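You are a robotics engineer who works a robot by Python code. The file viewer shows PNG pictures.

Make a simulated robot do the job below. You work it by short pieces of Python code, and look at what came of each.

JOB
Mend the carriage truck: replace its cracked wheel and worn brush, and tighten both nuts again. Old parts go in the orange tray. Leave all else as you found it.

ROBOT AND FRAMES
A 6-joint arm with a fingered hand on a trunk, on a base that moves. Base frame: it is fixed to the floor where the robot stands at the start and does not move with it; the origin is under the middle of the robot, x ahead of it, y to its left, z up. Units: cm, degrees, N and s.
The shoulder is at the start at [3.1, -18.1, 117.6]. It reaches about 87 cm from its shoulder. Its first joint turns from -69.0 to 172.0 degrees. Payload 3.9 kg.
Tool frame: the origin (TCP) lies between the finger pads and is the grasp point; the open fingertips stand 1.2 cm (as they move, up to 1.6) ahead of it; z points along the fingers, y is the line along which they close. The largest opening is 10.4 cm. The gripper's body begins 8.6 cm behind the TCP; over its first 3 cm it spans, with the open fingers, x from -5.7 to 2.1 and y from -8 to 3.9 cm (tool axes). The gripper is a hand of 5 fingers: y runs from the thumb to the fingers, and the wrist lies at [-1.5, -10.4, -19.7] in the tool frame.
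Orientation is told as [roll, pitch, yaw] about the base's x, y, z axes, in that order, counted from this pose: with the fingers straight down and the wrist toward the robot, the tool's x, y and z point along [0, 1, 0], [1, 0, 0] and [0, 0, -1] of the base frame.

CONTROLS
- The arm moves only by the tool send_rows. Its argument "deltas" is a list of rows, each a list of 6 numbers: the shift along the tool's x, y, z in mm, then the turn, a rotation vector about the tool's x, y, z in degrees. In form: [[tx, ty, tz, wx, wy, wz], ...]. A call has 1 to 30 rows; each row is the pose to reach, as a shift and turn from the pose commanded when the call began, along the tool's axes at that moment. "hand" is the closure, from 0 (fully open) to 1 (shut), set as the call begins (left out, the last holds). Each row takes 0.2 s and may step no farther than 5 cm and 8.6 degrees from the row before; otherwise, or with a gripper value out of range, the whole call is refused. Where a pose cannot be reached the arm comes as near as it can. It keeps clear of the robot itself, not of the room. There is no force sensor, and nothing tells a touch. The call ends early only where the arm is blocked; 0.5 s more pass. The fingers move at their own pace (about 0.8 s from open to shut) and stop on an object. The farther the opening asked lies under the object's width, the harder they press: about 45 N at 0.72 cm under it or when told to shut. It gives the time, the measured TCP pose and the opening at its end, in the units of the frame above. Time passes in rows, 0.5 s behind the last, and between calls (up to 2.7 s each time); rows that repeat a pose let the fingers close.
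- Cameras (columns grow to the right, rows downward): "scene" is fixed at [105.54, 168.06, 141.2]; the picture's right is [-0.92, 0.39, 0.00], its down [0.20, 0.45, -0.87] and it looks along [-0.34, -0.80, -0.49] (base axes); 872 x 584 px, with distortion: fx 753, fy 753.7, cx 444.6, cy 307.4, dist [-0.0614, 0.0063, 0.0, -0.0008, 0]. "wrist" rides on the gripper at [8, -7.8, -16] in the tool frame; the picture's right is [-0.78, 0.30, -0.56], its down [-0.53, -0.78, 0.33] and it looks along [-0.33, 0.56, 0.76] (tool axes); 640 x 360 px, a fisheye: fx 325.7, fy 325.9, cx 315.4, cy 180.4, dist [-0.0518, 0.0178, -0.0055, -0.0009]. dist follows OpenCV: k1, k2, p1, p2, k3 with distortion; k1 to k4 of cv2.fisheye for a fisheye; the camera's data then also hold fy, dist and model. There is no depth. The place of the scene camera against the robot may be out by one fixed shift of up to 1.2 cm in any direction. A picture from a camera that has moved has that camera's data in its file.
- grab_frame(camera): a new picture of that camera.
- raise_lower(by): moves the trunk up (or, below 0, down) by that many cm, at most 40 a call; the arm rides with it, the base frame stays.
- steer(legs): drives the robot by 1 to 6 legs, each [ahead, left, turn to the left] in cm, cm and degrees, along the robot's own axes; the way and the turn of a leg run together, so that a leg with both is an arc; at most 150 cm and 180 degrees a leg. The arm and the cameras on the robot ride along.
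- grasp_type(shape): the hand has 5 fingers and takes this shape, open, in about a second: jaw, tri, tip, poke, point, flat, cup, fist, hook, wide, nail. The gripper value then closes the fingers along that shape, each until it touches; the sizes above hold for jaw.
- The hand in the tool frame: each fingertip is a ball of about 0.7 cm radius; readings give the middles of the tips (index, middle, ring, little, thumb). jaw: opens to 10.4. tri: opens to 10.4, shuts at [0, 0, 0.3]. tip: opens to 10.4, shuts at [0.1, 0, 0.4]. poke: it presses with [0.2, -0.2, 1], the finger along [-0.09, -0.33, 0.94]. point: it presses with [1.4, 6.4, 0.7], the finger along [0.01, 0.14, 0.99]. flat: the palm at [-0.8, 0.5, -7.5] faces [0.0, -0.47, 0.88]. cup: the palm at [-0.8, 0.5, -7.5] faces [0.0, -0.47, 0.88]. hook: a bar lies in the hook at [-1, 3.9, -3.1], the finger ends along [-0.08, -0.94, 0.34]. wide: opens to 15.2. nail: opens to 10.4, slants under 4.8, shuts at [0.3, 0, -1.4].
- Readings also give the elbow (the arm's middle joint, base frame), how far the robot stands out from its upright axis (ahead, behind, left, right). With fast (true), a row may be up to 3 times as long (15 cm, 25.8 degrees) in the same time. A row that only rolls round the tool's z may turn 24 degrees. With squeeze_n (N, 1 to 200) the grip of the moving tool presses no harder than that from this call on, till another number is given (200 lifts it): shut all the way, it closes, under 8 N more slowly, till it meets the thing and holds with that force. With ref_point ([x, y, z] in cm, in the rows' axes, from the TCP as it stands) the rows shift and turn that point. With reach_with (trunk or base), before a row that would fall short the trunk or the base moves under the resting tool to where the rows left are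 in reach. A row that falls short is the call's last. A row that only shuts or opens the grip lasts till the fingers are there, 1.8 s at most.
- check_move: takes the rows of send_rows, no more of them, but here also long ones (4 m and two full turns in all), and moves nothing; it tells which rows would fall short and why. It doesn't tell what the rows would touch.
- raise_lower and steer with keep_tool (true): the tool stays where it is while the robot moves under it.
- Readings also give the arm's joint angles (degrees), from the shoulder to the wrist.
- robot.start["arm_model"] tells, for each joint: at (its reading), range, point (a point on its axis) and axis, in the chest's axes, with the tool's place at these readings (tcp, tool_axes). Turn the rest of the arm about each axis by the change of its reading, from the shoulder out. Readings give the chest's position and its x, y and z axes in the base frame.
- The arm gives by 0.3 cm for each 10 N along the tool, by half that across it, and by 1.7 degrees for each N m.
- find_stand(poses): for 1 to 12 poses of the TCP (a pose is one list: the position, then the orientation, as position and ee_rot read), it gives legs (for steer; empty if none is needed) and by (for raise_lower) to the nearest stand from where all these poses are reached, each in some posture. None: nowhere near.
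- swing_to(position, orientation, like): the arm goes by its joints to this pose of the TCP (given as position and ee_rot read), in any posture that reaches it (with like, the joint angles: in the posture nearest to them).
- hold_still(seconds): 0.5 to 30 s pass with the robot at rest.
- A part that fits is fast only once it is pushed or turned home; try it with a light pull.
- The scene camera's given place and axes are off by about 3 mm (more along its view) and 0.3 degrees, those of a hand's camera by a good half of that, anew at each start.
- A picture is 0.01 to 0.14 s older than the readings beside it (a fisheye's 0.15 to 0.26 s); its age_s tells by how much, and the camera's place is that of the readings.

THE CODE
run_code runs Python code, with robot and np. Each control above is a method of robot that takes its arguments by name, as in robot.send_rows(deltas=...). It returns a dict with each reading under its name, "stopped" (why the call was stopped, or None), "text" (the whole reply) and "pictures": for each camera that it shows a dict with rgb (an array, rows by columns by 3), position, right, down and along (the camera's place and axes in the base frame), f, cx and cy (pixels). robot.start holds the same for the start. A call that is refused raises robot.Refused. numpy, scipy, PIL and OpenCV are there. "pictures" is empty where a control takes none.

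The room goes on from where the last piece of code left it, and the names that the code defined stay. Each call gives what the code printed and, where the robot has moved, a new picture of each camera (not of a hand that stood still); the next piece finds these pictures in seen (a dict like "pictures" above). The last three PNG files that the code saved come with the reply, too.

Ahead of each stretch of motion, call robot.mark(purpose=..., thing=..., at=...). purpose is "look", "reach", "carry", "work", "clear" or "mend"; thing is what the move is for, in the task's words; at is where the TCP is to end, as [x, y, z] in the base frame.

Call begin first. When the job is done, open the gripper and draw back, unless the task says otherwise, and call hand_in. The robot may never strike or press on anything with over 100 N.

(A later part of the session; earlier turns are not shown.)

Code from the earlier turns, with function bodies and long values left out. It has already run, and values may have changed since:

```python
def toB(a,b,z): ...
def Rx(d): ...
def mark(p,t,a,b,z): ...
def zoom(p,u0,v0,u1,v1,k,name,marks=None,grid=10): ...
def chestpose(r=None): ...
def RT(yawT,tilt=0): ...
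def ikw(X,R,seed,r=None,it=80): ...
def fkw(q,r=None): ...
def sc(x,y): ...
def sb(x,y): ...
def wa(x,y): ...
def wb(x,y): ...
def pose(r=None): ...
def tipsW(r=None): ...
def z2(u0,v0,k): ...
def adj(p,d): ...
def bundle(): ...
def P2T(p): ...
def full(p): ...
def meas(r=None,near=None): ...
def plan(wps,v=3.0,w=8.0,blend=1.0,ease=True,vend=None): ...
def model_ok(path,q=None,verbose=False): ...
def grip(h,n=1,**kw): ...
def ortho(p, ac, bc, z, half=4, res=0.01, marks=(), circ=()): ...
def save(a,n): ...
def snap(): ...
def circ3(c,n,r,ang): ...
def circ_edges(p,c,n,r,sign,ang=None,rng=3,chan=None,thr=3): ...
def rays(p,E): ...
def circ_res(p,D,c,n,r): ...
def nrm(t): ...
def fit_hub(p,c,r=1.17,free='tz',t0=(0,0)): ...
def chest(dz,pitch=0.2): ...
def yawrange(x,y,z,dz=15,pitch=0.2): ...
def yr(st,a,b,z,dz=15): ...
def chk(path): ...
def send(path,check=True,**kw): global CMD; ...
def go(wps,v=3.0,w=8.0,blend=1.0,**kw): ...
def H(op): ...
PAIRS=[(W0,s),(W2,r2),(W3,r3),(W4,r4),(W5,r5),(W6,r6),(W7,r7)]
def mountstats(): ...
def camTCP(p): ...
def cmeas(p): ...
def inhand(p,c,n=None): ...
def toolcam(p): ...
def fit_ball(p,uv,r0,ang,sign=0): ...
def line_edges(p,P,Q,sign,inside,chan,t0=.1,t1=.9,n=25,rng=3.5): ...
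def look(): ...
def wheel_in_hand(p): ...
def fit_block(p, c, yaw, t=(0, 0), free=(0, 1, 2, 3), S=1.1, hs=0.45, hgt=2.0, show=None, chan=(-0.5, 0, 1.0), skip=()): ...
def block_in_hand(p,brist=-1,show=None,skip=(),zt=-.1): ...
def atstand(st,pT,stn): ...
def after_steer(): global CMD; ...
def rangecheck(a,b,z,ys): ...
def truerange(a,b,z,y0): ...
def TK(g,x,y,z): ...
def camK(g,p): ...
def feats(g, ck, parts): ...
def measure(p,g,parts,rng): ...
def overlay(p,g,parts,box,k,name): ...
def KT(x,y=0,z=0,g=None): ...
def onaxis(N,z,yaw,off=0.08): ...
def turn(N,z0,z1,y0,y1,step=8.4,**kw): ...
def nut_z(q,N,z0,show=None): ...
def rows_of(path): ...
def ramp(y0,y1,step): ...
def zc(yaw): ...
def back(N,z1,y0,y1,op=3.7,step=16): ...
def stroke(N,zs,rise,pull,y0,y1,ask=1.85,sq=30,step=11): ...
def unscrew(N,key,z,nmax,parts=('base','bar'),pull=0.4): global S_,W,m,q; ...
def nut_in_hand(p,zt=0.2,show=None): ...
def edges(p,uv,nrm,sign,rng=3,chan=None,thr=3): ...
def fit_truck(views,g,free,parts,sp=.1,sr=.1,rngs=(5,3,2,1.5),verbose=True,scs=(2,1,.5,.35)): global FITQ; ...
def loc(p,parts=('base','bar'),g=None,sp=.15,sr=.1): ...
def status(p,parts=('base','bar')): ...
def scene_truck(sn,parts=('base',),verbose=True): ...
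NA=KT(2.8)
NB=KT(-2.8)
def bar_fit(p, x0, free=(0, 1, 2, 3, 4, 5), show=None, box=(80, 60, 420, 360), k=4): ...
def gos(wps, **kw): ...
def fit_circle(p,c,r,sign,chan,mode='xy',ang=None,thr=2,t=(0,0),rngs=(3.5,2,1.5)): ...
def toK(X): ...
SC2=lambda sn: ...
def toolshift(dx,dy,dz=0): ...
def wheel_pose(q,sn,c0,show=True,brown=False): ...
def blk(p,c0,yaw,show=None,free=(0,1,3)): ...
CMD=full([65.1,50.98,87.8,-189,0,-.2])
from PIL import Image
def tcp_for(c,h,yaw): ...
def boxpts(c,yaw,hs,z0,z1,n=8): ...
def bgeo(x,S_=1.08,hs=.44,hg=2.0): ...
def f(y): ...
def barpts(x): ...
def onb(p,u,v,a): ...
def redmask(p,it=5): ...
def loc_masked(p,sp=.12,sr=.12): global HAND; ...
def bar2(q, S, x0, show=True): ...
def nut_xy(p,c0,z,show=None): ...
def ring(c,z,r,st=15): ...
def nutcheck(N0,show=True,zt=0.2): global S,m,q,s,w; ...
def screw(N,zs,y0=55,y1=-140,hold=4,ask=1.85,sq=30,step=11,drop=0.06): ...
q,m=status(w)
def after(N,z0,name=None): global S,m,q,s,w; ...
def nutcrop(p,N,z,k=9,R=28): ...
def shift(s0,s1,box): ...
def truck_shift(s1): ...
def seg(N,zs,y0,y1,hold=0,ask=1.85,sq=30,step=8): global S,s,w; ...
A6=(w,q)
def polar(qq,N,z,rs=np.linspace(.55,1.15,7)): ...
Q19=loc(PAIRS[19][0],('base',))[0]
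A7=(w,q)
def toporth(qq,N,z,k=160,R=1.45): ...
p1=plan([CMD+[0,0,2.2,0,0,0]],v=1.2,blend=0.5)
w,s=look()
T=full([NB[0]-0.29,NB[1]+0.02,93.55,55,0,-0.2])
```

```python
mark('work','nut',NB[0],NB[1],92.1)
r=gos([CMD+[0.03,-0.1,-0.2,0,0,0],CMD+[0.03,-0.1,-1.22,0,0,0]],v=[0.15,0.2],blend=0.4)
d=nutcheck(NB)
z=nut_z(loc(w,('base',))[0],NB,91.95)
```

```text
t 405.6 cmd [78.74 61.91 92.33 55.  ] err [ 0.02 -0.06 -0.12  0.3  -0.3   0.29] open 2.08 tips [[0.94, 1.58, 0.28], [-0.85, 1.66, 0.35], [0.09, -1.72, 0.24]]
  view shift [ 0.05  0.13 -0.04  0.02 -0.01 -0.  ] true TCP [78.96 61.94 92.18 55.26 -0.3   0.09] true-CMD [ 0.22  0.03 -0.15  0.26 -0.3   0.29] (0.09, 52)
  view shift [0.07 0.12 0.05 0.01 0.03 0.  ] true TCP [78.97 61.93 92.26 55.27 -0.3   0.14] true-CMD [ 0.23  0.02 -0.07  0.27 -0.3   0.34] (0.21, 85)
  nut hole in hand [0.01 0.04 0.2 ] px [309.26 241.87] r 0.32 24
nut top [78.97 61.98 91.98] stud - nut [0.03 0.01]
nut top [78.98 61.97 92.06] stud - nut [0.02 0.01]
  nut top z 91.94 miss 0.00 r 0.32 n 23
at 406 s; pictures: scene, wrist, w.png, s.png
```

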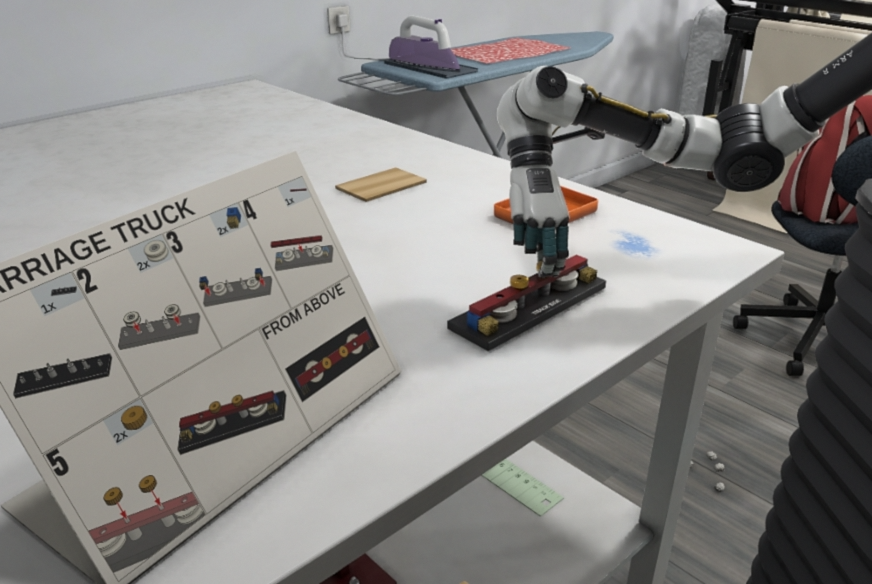

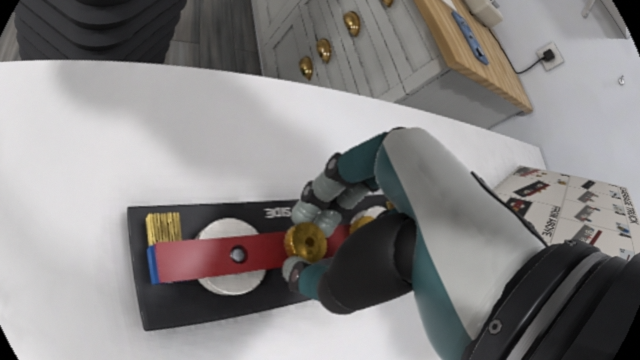

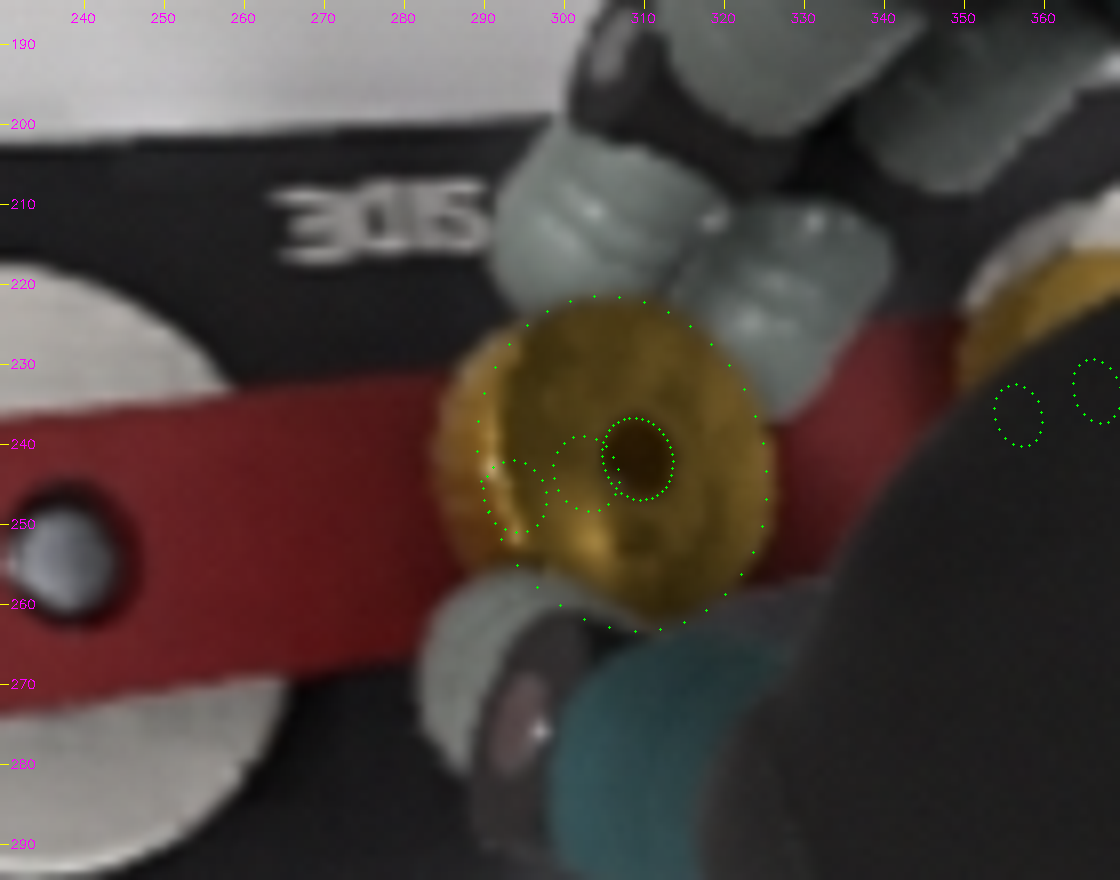

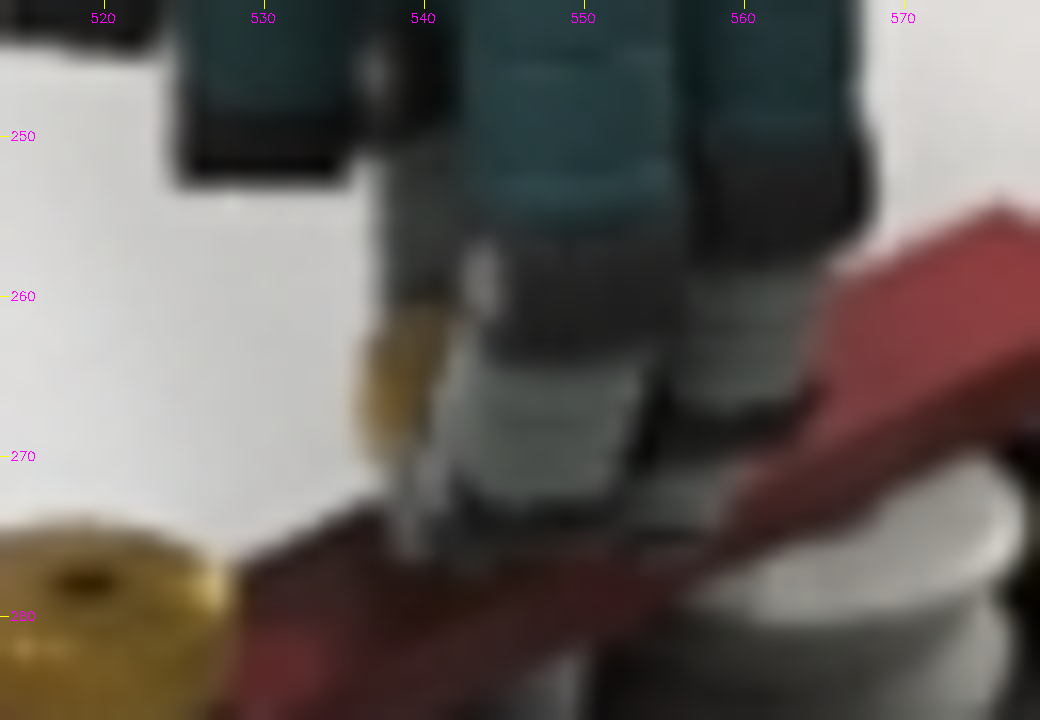

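```python
mark('work','nut',NB[0],NB[1],91.9)
LB=[]
screw(NB,92.12,hold=1)
z=after(NB,91.88);LB.append(q)
for i in range(2):
    back(NB,92.15,-140,55)
    screw(NB,92.15,drop=0.03)
    z=after(NB,z-0.05);LB.append(q)
Image.fromarray(np.hstack([toporth(qq,NB,91.85,k=130) for qq in LB])).save('cmp.png');truck_shift(s)
```

```text
t 410.1 cmd [  78.92   61.98   92.03 -140.  ] err [ 0.14  0.06 -0.11 -0.2  -0.38  0.46] open 2.05 tips [[0.91, 1.7, 0.37], [-0.93, 1.69, 0.41], [0.06, -1.69, 0.32]]
  view shift [ 0.04 -0.11 -0.04 -0.02 -0.    0.14] true TCP [  79.09   62.13   91.94 -139.96   -0.45    0.45] true-CMD [ 0.18  0.15 -0.09  0.04 -0.45  0.45] (0.11, 52)
  nut top z 91.90 miss 0.06 r 0.27 n 24
t 414.5 cmd [78.81 61.86 92.27 55.  ] err [ 0.04 -0.08 -0.27  0.3   0.31  0.27] open 3.87 tips [[0.88, 2.56, 0.43], [-0.89, 2.52, 0.4], [0.05, -2.75, 0.27]]
t 420.2 cmd [  78.92   61.98   92.09 -140.  ] err [ 0.07  0.04 -0.1   0.   -0.23  0.59] open 1.85 tips [[0.88, 1.54, 0.37], [-0.91, 1.6, 0.4], [-0.01, -1.78, 0.29]]
  view shift [ 0.05 -0.11  0.03 -0.02  0.    0.17] true TCP [  79.     62.11   91.88 -139.9    -0.21    0.63] true-CMD [ 0.08  0.12 -0.21  0.1  -0.21  0.63] (0.12, 53)
  nut top z 91.86 miss 0.03 r 0.31 n 24
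t 424.6 cmd [78.81 61.86 92.27 55.  ] err [-0.02 -0.03 -0.42  0.4   0.01  0.36] open 3.8 tips [[0.92, 2.55, 0.37], [-0.94, 2.48, 0.37], [-0.05, -2.75, 0.27]]
t 430.2 cmd [  78.92   61.98   92.09 -140.  ] err [ 0.08  0.07 -0.01  0.   -0.4   0.32] open 1.98 tips [[0.89, 1.62, 0.35], [-0.99, 1.78, 0.36], [-0.07, -1.82, 0.26]]
  view shift [ 0.06  0.06  0.06  0.01 -0.    0.04] true TCP [  79.05   62.23   92.06 -140.05   -0.36    0.37] true-CMD [ 0.13  0.25 -0.03 -0.05 -0.36  0.37] (0.64, 34)
  nut top z 91.74 miss -0.04 r 0.33 n 15
  truck ends moved px [ 0.   -0.12  0.99] [0.   0.   0.99]
at 430 s; pictures: scene, wrist, cmp.png
```

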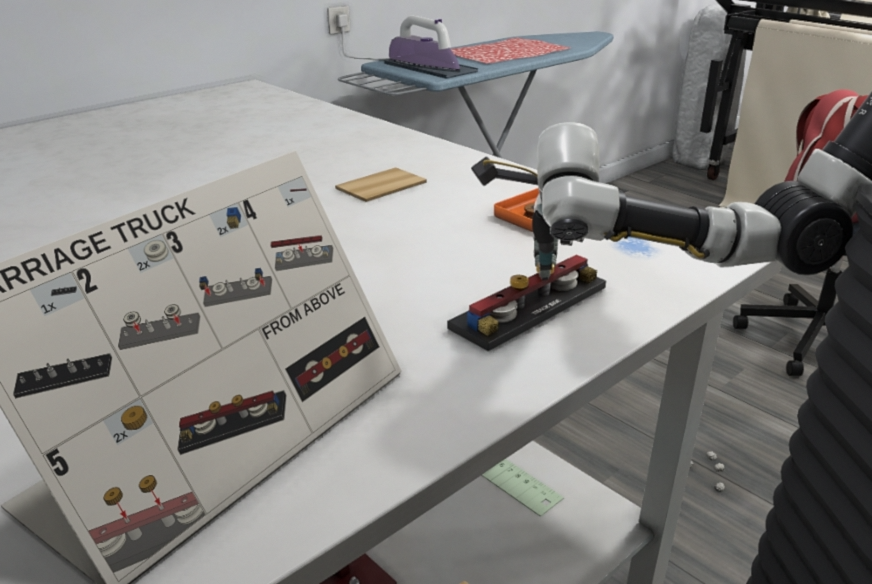

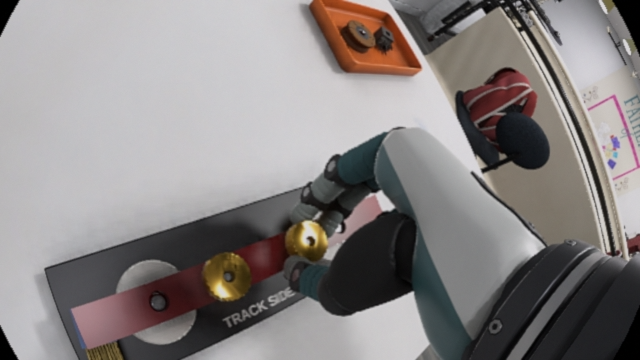

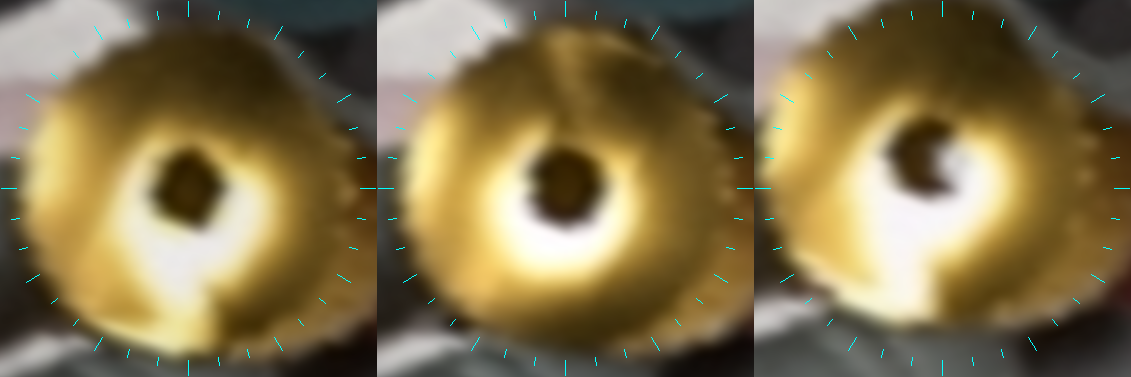

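```python
for i in range(2):
    back(NB,92.1,-140,55)
    screw(NB,92.1,drop=0.03)
    z=after(NB,z-0.05);LB.append(q)
Image.fromarray(np.hstack([toporth(qq,NB,91.68,k=150) for qq in LB[3:]])).save('cmp.png');truck_shift(s)
```

```text
t 434.4 cmd [78.81 61.86 92.22 55.  ] err [ 0.21  0.02 -0.34  0.3   0.31  0.27] open 3.85 tips [[0.93, 2.6, 0.43], [-0.74, 2.47, 0.36], [-0.01, -2.59, 0.2]]
t 440.4 cmd [  78.92   61.98   92.04 -140.  ] err [-0.06 -0.1  -0.11  0.1  -0.09  0.58] open 1.87 tips [[0.89, 1.47, 0.45], [-0.88, 1.56, 0.41], [0.04, -1.81, 0.32]]
  view shift [ 0.01 -0.02 -0.03 -0.01 -0.    0.04] true TCP [  78.95   62.05   91.85 -139.68   -0.15    0.45] true-CMD [ 0.03  0.07 -0.19  0.32 -0.15  0.45] (0.09, 53)
  nut top z 91.71 miss 0.01 r 0.32 n 24
t 444.7 cmd [78.81 61.86 92.22 55.  ] err [ 0.07 -0.1  -0.29  0.3   0.15  0.39] open 3.83 tips [[0.9, 2.61, 0.34], [-0.75, 2.64, 0.39], [0.0, -2.53, 0.31]]
t 450.7 cmd [  78.92   61.98   92.04 -140.  ] err [-0.01 -0.19 -0.16  0.   -0.33  0.24] open 1.85 tips [[0.89, 1.49, 0.42], [-0.97, 1.62, 0.4], [0.02, -1.84, 0.3]]
  view shift [ 0.08 -0.17 -0.04 -0.02 -0.02  0.06] true TCP [  78.95   62.04   91.84 -140.     -0.3     0.29] true-CMD [ 0.03  0.06 -0.2   0.   -0.3   0.29] (0.1, 52)
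  nut top z 91.67 miss 0.01 r 0.31 n 21
  truck ends moved px [ 0.   -0.12  0.99] [0.   0.   0.99]
at 451 s; pictures: scene, wrist, cmp.png
```

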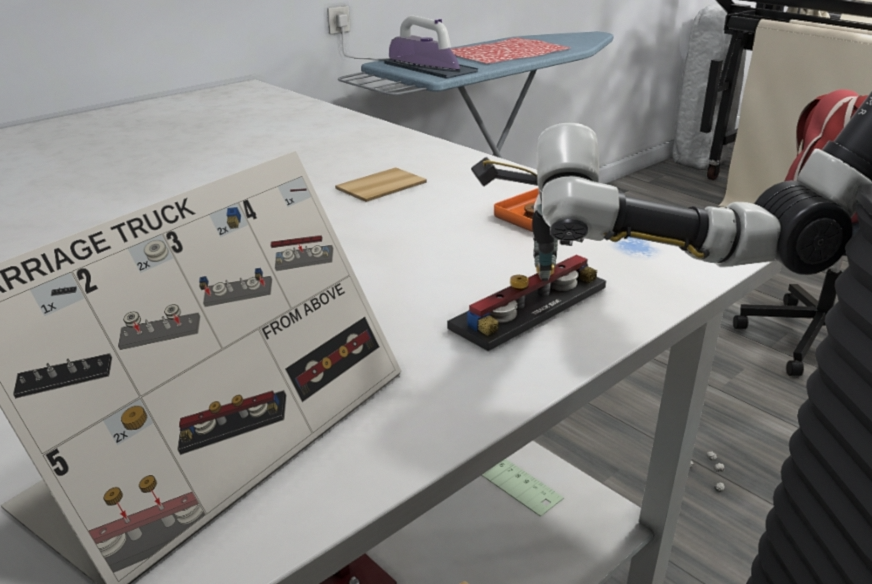

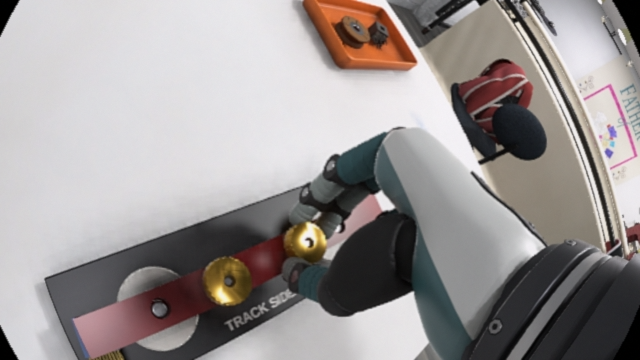

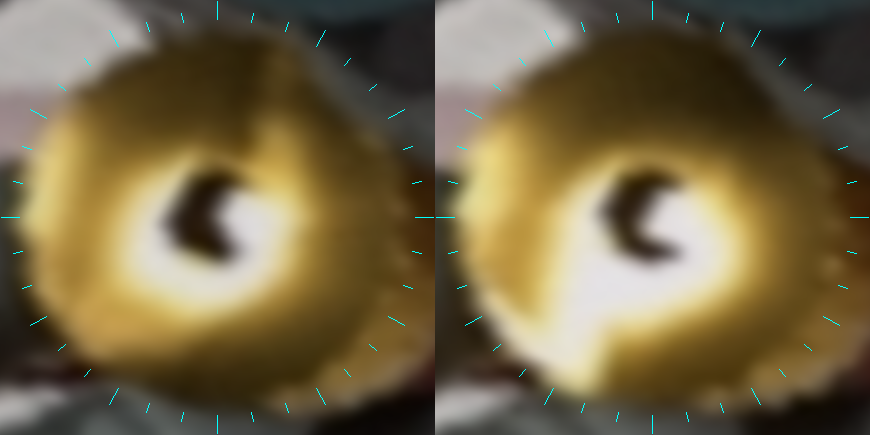

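```python
back(NB,92.08,-140,55)
ysq=np.r_[55-np.cumsum([5.5]+[11]*11+[9,8,7]+[6]*7)];ysq=np.r_[ysq[ysq>-139],-140]
path=[onaxis(NB,92.08+zc(55),55)]*4+[onaxis(NB,92.08+zc(y),y) for y in ysq]
r=send(path,hand=H(1.75),squeeze_n=42,fast=True)
z=after(NB,91.6);LB.append(q);truck_shift(s)
ims=[toporth(Q19,NB,91.6),toporth(q,NB,91.6)]
ims+=[toporth(Q19,NA,91.6),toporth(q,NA,91.6)]
Image.fromarray(np.vstack([np.hstack(ims[:2]),np.hstack(ims[2:])])).save('cmp.png')
```

```text
t 455.0 cmd [78.81 61.86 92.2  55.  ] err [ 0.08 -0.04 -0.28  0.4   0.25  0.19] open 3.73 tips [[0.8, 2.56, 0.39], [-0.79, 2.52, 0.34], [-0.03, -2.69, 0.29]]
t 461.4 cmd [  78.92   61.98   92.05 -140.  ] err [ 0.21  0.09 -0.11  0.2  -0.4   0.32] open 2.0 tips [[0.73, 1.72, 0.31], [-0.86, 1.7, 0.34], [-0.12, -1.6, 0.25]]
  view shift [-0.01  0.03  0.04  0.    0.    0.04] true TCP [  79.06   62.39   91.87 -139.84   -0.39    0.29] true-CMD [ 0.14  0.4  -0.18  0.16 -0.39  0.29] (0.69, 32)
  nut top z 91.56 miss 0.03 r 0.36 n 8
  truck ends moved px [ 0.   -0.12  0.99] [0.   0.   0.99]
at 461 s; pictures: scene, wrist, cmp.png
```

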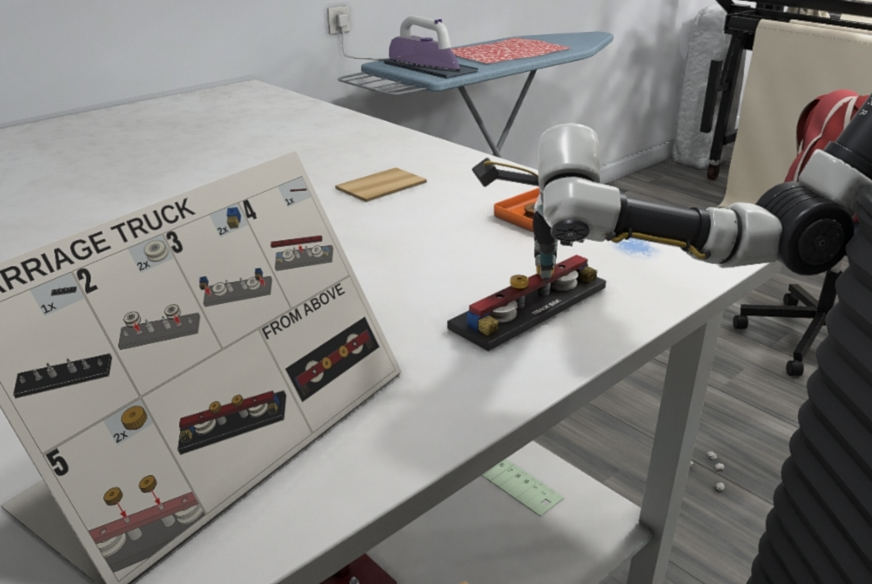

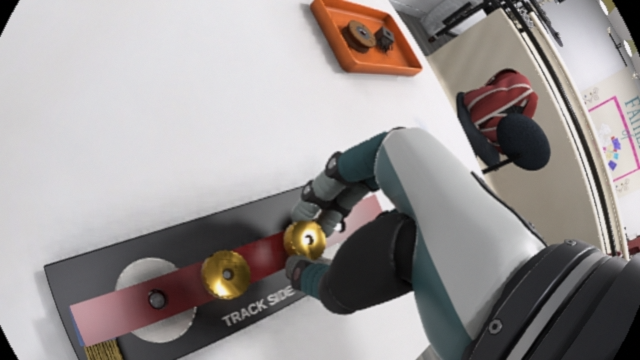

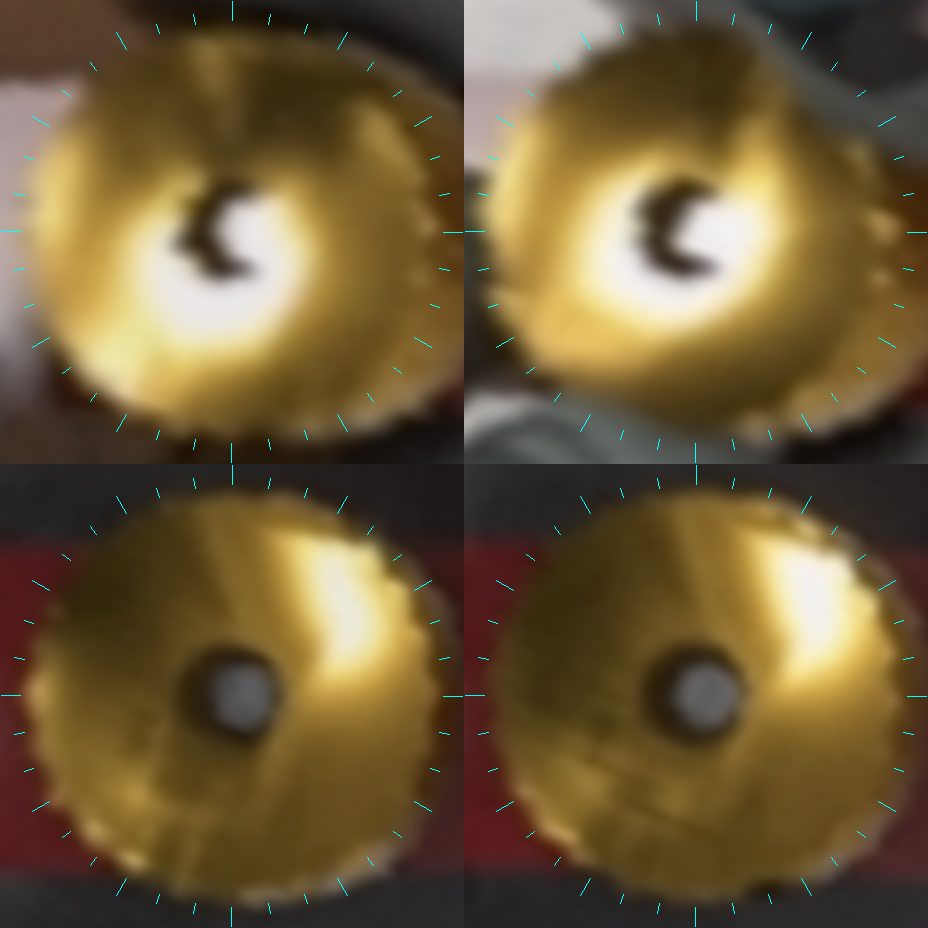

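```python
B6=q
back(NB,92.05,-140,-90,op=3.3,step=12)
e,d=seg(NB,92.05,-90,-140,hold=4,ask=1.75,sq=42,step=5);print('yaw err',e)
z=after(NB,91.6);LB.append(q)
def toporth2(qq,N,z,uv=None,k=160,R=1.45):
    # centre from the outline of the nut, which is steadier than the hole
    a=qq['rgb'].astype(float);c0=toB(N[0],N[1],z)
    c,r,e,n=fit_circle(qq,c0-[0,0,.15],1.3,-1,(.5,.5,-1),thr=2,rngs=(5,3,2),ang=np.r_[120:250:8]+19.5)
    return toporth(qq,N,z,k,R)
ims=[zoom(p,275,205,345,275,7,None,grid=0) for p in (LB[3],B6,q)]
Image.fromarray(np.hstack(ims)).save('cmp.png')
Image.fromarray(np.hstack([toporth(B6,NB,91.6),toporth(q,NB,91.6)])).save('cmp2.png')
```

```text
t 464.0 cmd [ 78.86  62.01  92.06 -90.  ] err [ 0.08  0.1  -0.32  0.2  -0.2   0.4 ] open 3.24 tips [[0.82, 2.36, 0.37], [-0.91, 2.45, 0.42], [0.07, -2.43, 0.39]]
t 467.8 cmd [  78.92   61.98   92.02 -140.  ] err [ 0.05  0.07 -0.24  0.5   0.09  0.21] open 1.97 tips [[0.98, 1.67, 0.36], [-0.75, 1.68, 0.42], [-0.24, -1.64, 0.18]]
  truck ends moved px [-0.12 -0.12  0.99] [0.   0.   0.99]
yaw err 0.49966887454633024
  view shift [ 0.01 -0.15 -0.03 -0.03  0.01  0.16] true TCP [  79.06   62.18   91.76 -139.42   -0.05    0.21] true-CMD [ 0.14  0.2  -0.26  0.58 -0.05  0.21] (0.11, 53)
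  nut top z 91.60 miss 0.02 r 0.31 n 20
at 468 s; pictures: scene, wrist, cmp.png, cmp2.png
```

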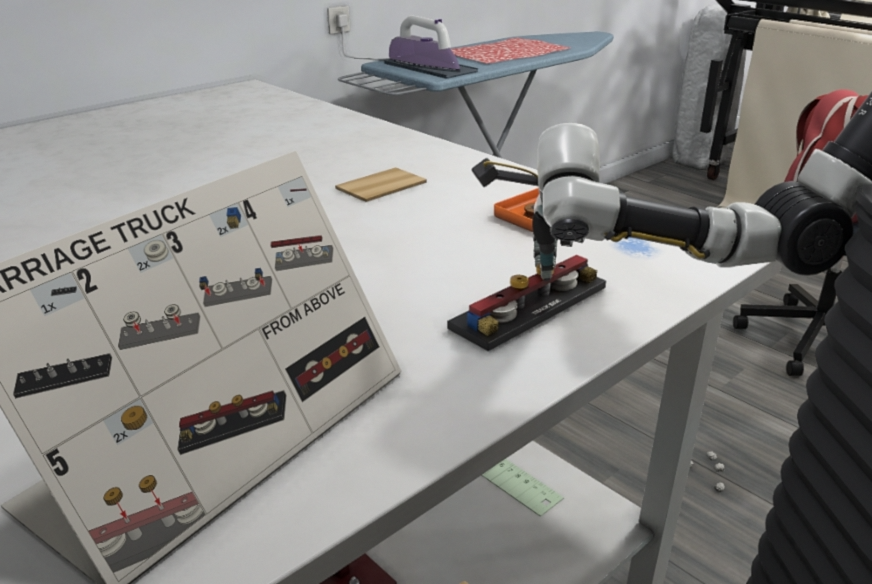

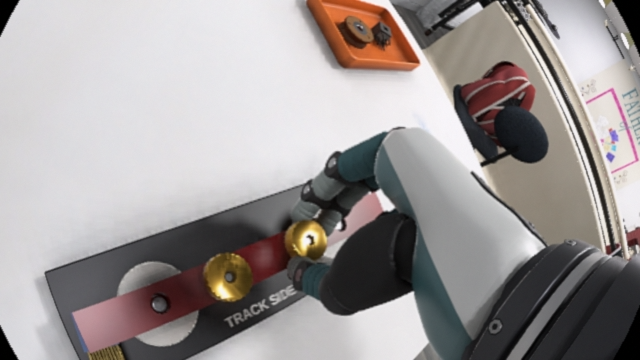

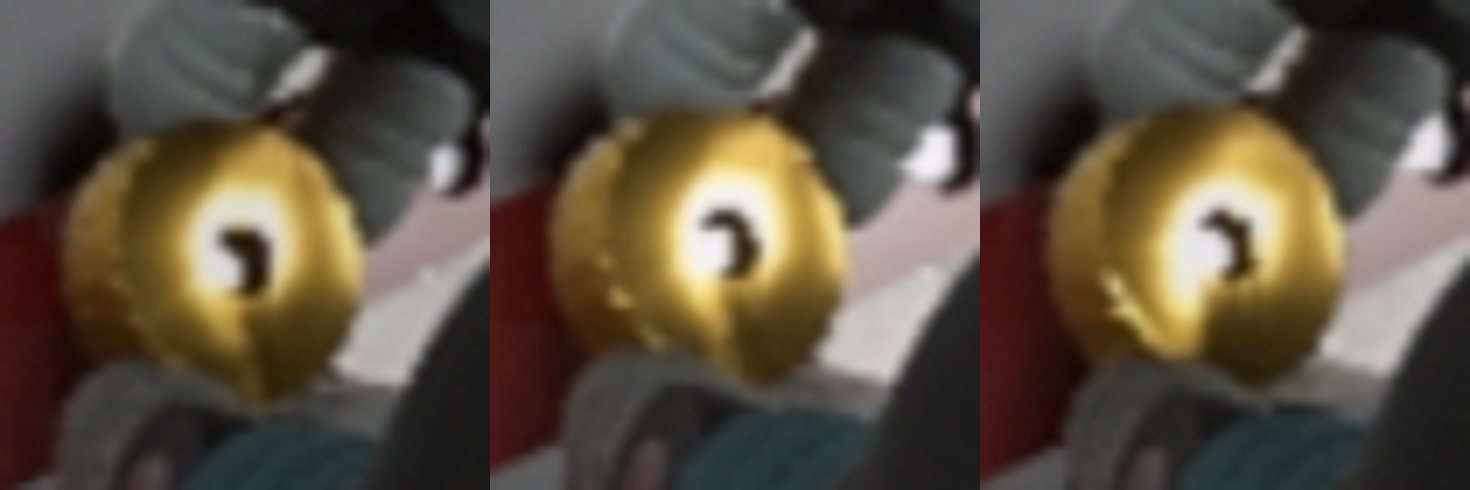

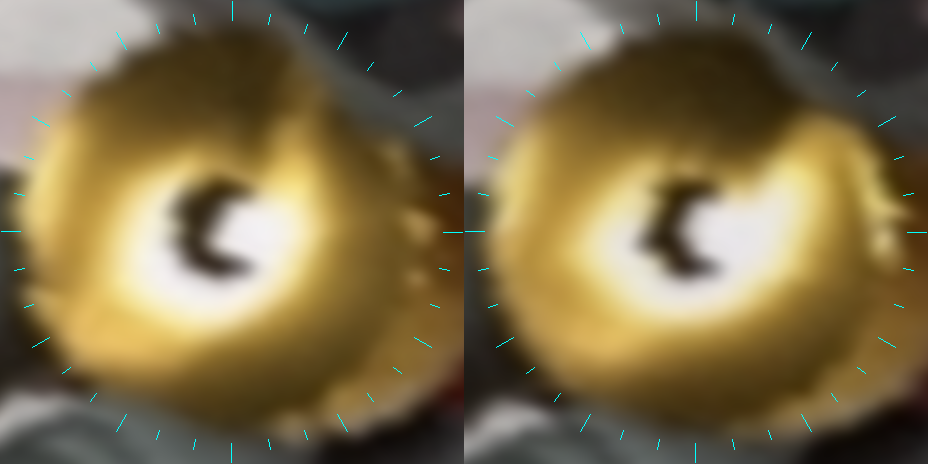

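```python
B7=q
back(NB,92.05,-140,-95,op=3.3,step=12)
e,d=seg(NB,92.05,-95,-140,hold=4,ask=1.6,sq=52,step=5);print('yaw err',e)
z=after(NB,91.6);LB.append(q)
ims=[zoom(p,275,205,345,275,7,None,grid=0) for p in (B6,B7,q)]
Image.fromarray(np.hstack(ims)).save('cmp.png')
Image.fromarray(np.hstack([toporth(B7,NB,91.6),toporth(q,NB,91.6)])).save('cmp2.png')
```

```text
t 470.4 cmd [ 78.86  62.01  92.05 -95.  ] err [ 0.    0.14 -0.19  0.2   0.14  0.49] open 3.37 tips [[0.9, 2.45, 0.38], [-0.84, 2.31, 0.4], [-0.04, -2.41, 0.26]]
t 474.3 cmd [  78.92   61.98   92.02 -140.  ] err [-0.    0.06 -0.32  0.4  -0.32  0.38] open 1.88 tips [[0.96, 1.67, 0.34], [-0.87, 1.57, 0.27], [0.13, -1.61, 0.24]]
  truck ends moved px [-0.12 -0.12  0.99] [0.   0.   0.99]
yaw err 0.4010768155694393
  view shift [-0.08 -0.09 -0.1  -0.03  0.02  0.18] true TCP [  78.92   62.22   91.73 -139.64   -0.32    0.38] true-CMD [ 0.    0.23 -0.29  0.36 -0.32  0.38] (0.12, 54)
  nut top z 91.60 miss 0.01 r 0.31 n 21
at 474 s; pictures: scene, wrist, cmp.png, cmp2.png
```

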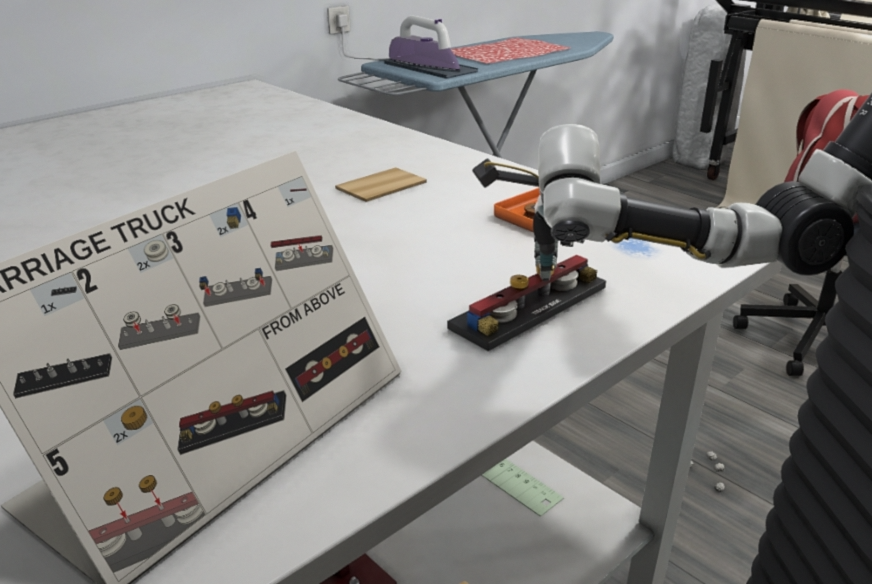

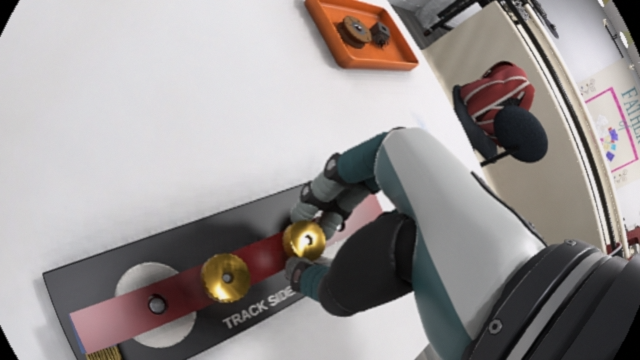

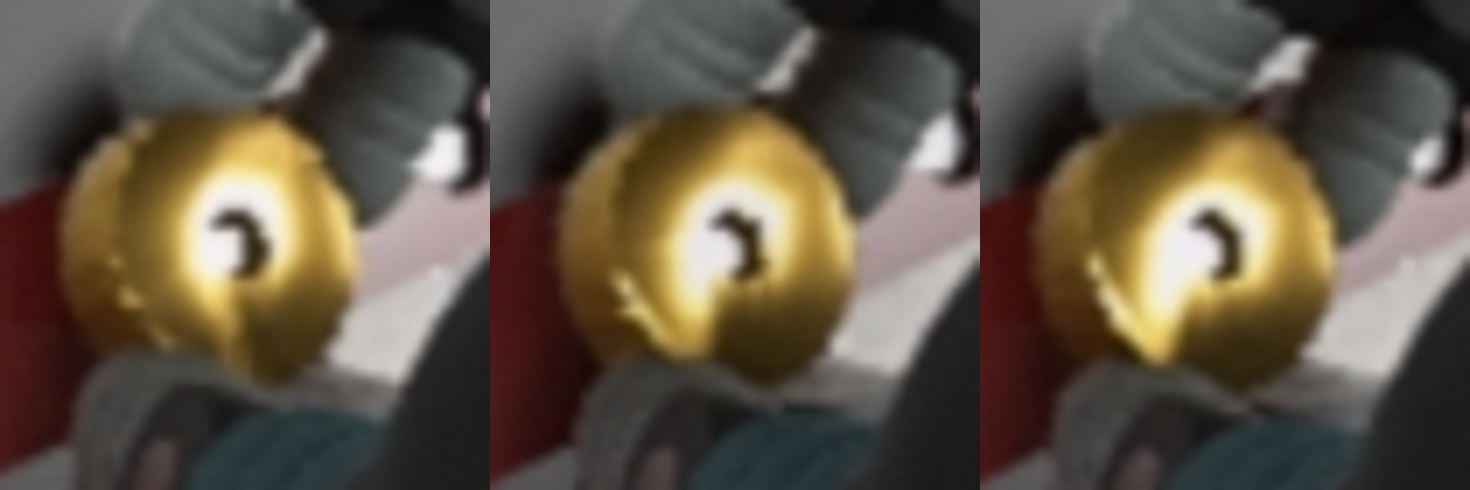

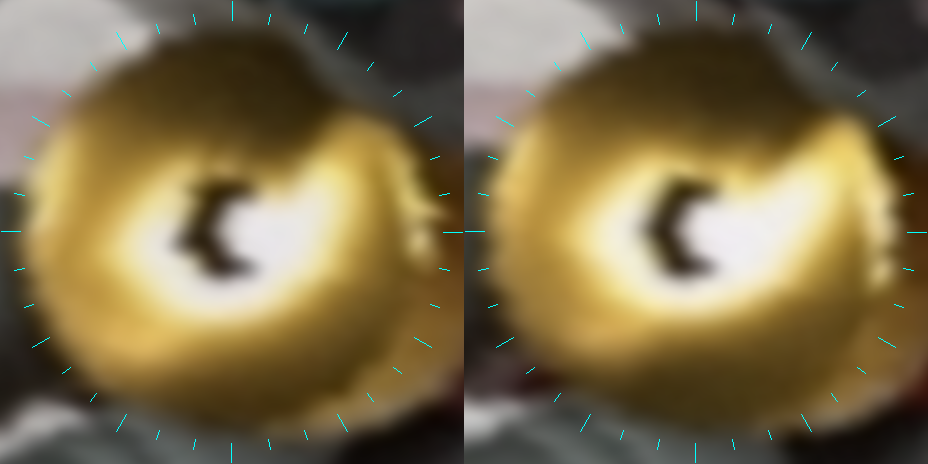

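```python
ims=[]
for i in (19,20,21,23):
    p=PAIRS[i][0];qq=loc(p,('base','bar'))[0];print(i,cmeas(qq),PAIRS[i][1]['ee_rot'],PAIRS[i][1]['opening']);ims.append(toporth(qq,NB,91.6))
Image.fromarray(np.vstack([np.hstack(ims[:2]),np.hstack(ims[2:])])).save('cmp.png')
Image.fromarray(np.hstack([zoom(PAIRS[i][0],275,205,345,275,7,None,grid=0) for i in (20,21)])).save('cmp2.png')
```

```text
19 [  79.1    62.24   92.1  -139.65    0.16    0.  ] [0.0, 0.1, -120.3] 4.09
20 [  78.99   62.16   91.74 -139.84    0.19    0.02] [0.0, 0.1, -120.3] 2.01
21 [  78.9    62.03   91.88 -109.88    0.07   -0.13] [0.1, 0.1, -90.3] 2.07
23 [  79.1    62.36   92.16 -140.22    0.17    0.28] [-0.2, -0.3, -120.5] 3.9
at 474 s; pictures: cmp.png, cmp2.png
```

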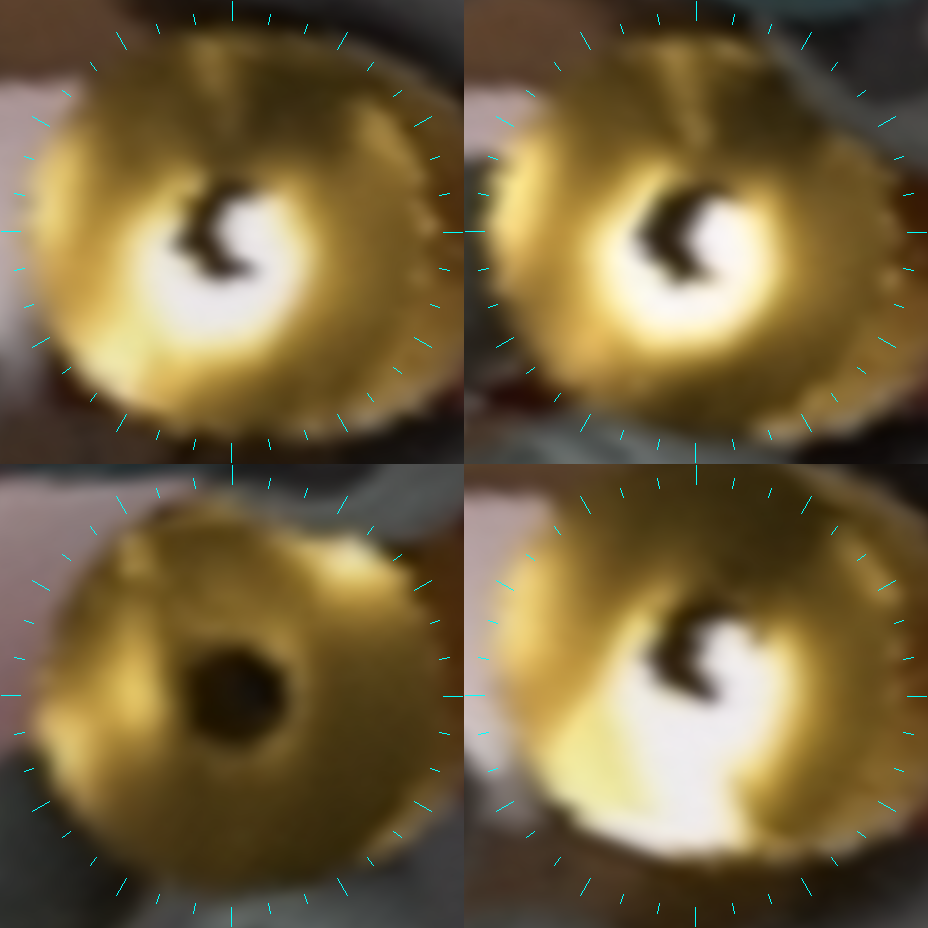

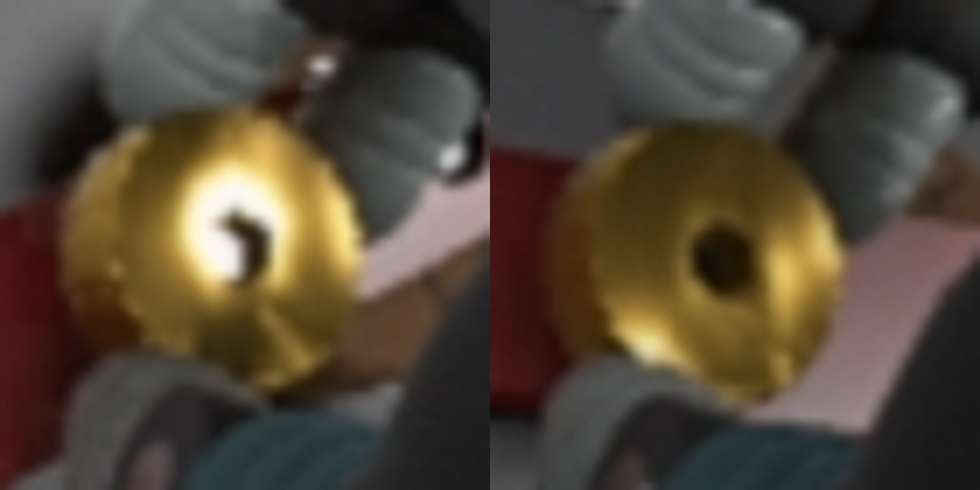

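```python
mark('clear','nut',NB[0],NB[1],93.9)
A0=onaxis(NA,92.03+zc(-95),-95);up=CMD+[0,0,2.0,0,0,0]
p=plan([up,np.r_[A0[:2],94.1,A0[3:]],A0],v=[1.0,1.6,0.7],w=8,blend=0.6)
r=send(np.vstack([[CMD]*2,p[:2]]),hand=H(3.6))
mark('reach','nut',NA[0],NA[1],91.8)
r=send(p[2:])
mark('work','nut',NA[0],NA[1],91.8)
e,d=seg(NA,92.03,-95,-140,hold=4,ask=1.6,sq=52,step=5);print('yaw err',e)
z=after(NA,91.6);A8=q
ims=[zoom(p,275,205,345,275,7,None,grid=0) for p in (A6[1],A7[1],q)]
Image.fromarray(np.hstack(ims)).save('cmp.png')
Image.fromarray(np.hstack([toporth(A7[1],NA,91.6),toporth(q,NA,91.6)])).save('cmp2.png')
```

```text
t 476.1 cmd [  78.92   61.98   93.17 -140.  ] err [-0.15  0.12 -0.17  0.1  -0.26  0.31] open 3.67 tips [[0.83, 2.51, 0.35], [-0.8, 2.55, 0.36], [0.02, -2.61, 0.25]]
t 478.6 cmd [ 84.46  62.07  92.03 -95.  ] err [ 0.18  0.15 -0.27 -0.    0.16  0.69] open 3.71 tips [[0.83, 2.51, 0.35], [-0.91, 2.53, 0.39], [0.02, -2.61, 0.25]]
t 482.4 cmd [  84.52   62.04   92.   -140.  ] err [ 0.1   0.07 -0.29  0.5  -0.05  0.22] open 1.95 tips [[0.98, 1.65, 0.31], [-1.03, 1.72, 0.28], [-0.24, -1.63, 0.15]]
  truck ends moved px [-0.12  0.    1.  ] [0.12 0.   1.  ]
yaw err 0.49992745203931577
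  view shift [ 0.09 -0.14 -0.03 -0.02 -0.02  0.02] true TCP [  84.69   62.15   91.68 -139.59   -0.03    0.07] true-CMD [ 0.18  0.1  -0.32  0.41 -0.03  0.07] (0.06, 49)
  nut top z 91.51 miss 0.00 r 0.33 n 22
at 482 s; pictures: scene, wrist, cmp.png, cmp2.png
```

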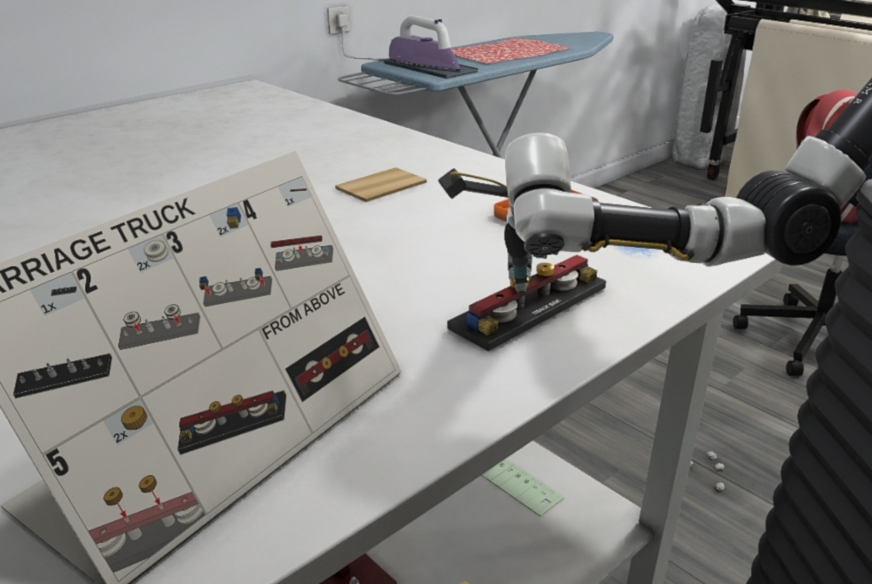

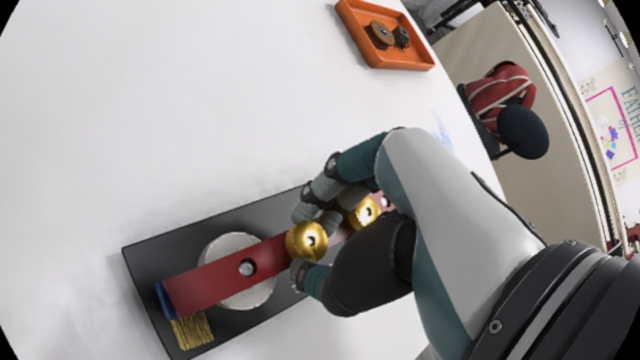

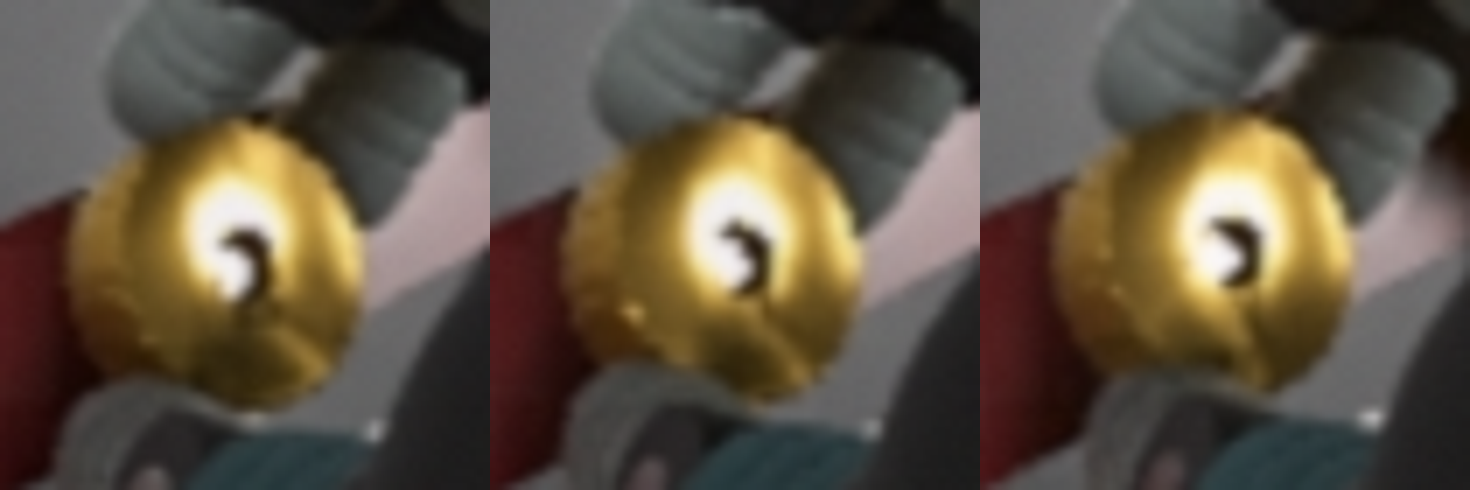

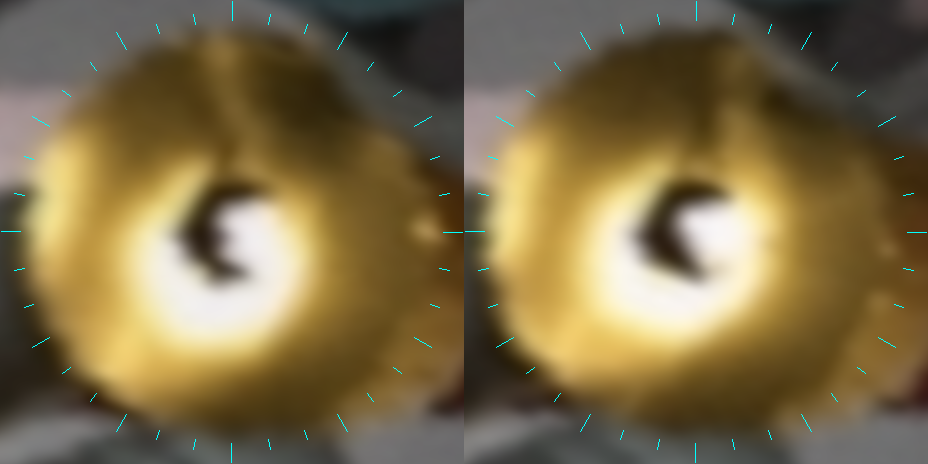

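```python
mark('clear','carriage truck',80,64,106)
p=plan([CMD+[0,0,3.0,4,0,0],[80,64,106,-70,0,0]],v=[1.3,2.2],w=8,blend=0.8)
r=send(np.vstack([[CMD]*2,p[:3]]),hand=H(3.8))
r=send(np.vstack([p[3:],p[-1:]]),hand=0.0,squeeze_n=200)
w,s=look();S=SC2(s);truck_shift(s)
Image.fromarray(w['rgb']).resize((1280,720),Image.BICUBIC).save('w.png')
a=zoom(s,430,170,640,360,5,None,grid=0)
Image.fromarray(a).save('s.png')
s00=robot.start['pictures']['scene']
Image.fromarray(np.vstack([s00['rgb'],s['rgb']])).save('cmp.png')
```

```text
t 484.4 cmd [  84.5    62.05   94.47 -136.52] err [ 0.08  0.08 -0.19  0.12  0.08  0.35] open 3.92 tips [[0.84, 2.6, 0.46], [-0.96, 2.58, 0.42], [-0.06, -2.67, 0.28]]
t 486.7 cmd [ 80.  64. 106. -70.] err [ 0.05  0.06 -0.27  0.2  -0.23  0.34] open 9.83 tips [[0.92, 5.84, 0.31], [-0.93, 5.9, 0.37], [-0.02, -6.04, 0.22]]
  truck ends moved px [-0.12 -0.25  0.99] [0.12 0.   0.99]
at 487 s; pictures: scene, wrist, w.png, s.png, cmp.png
```

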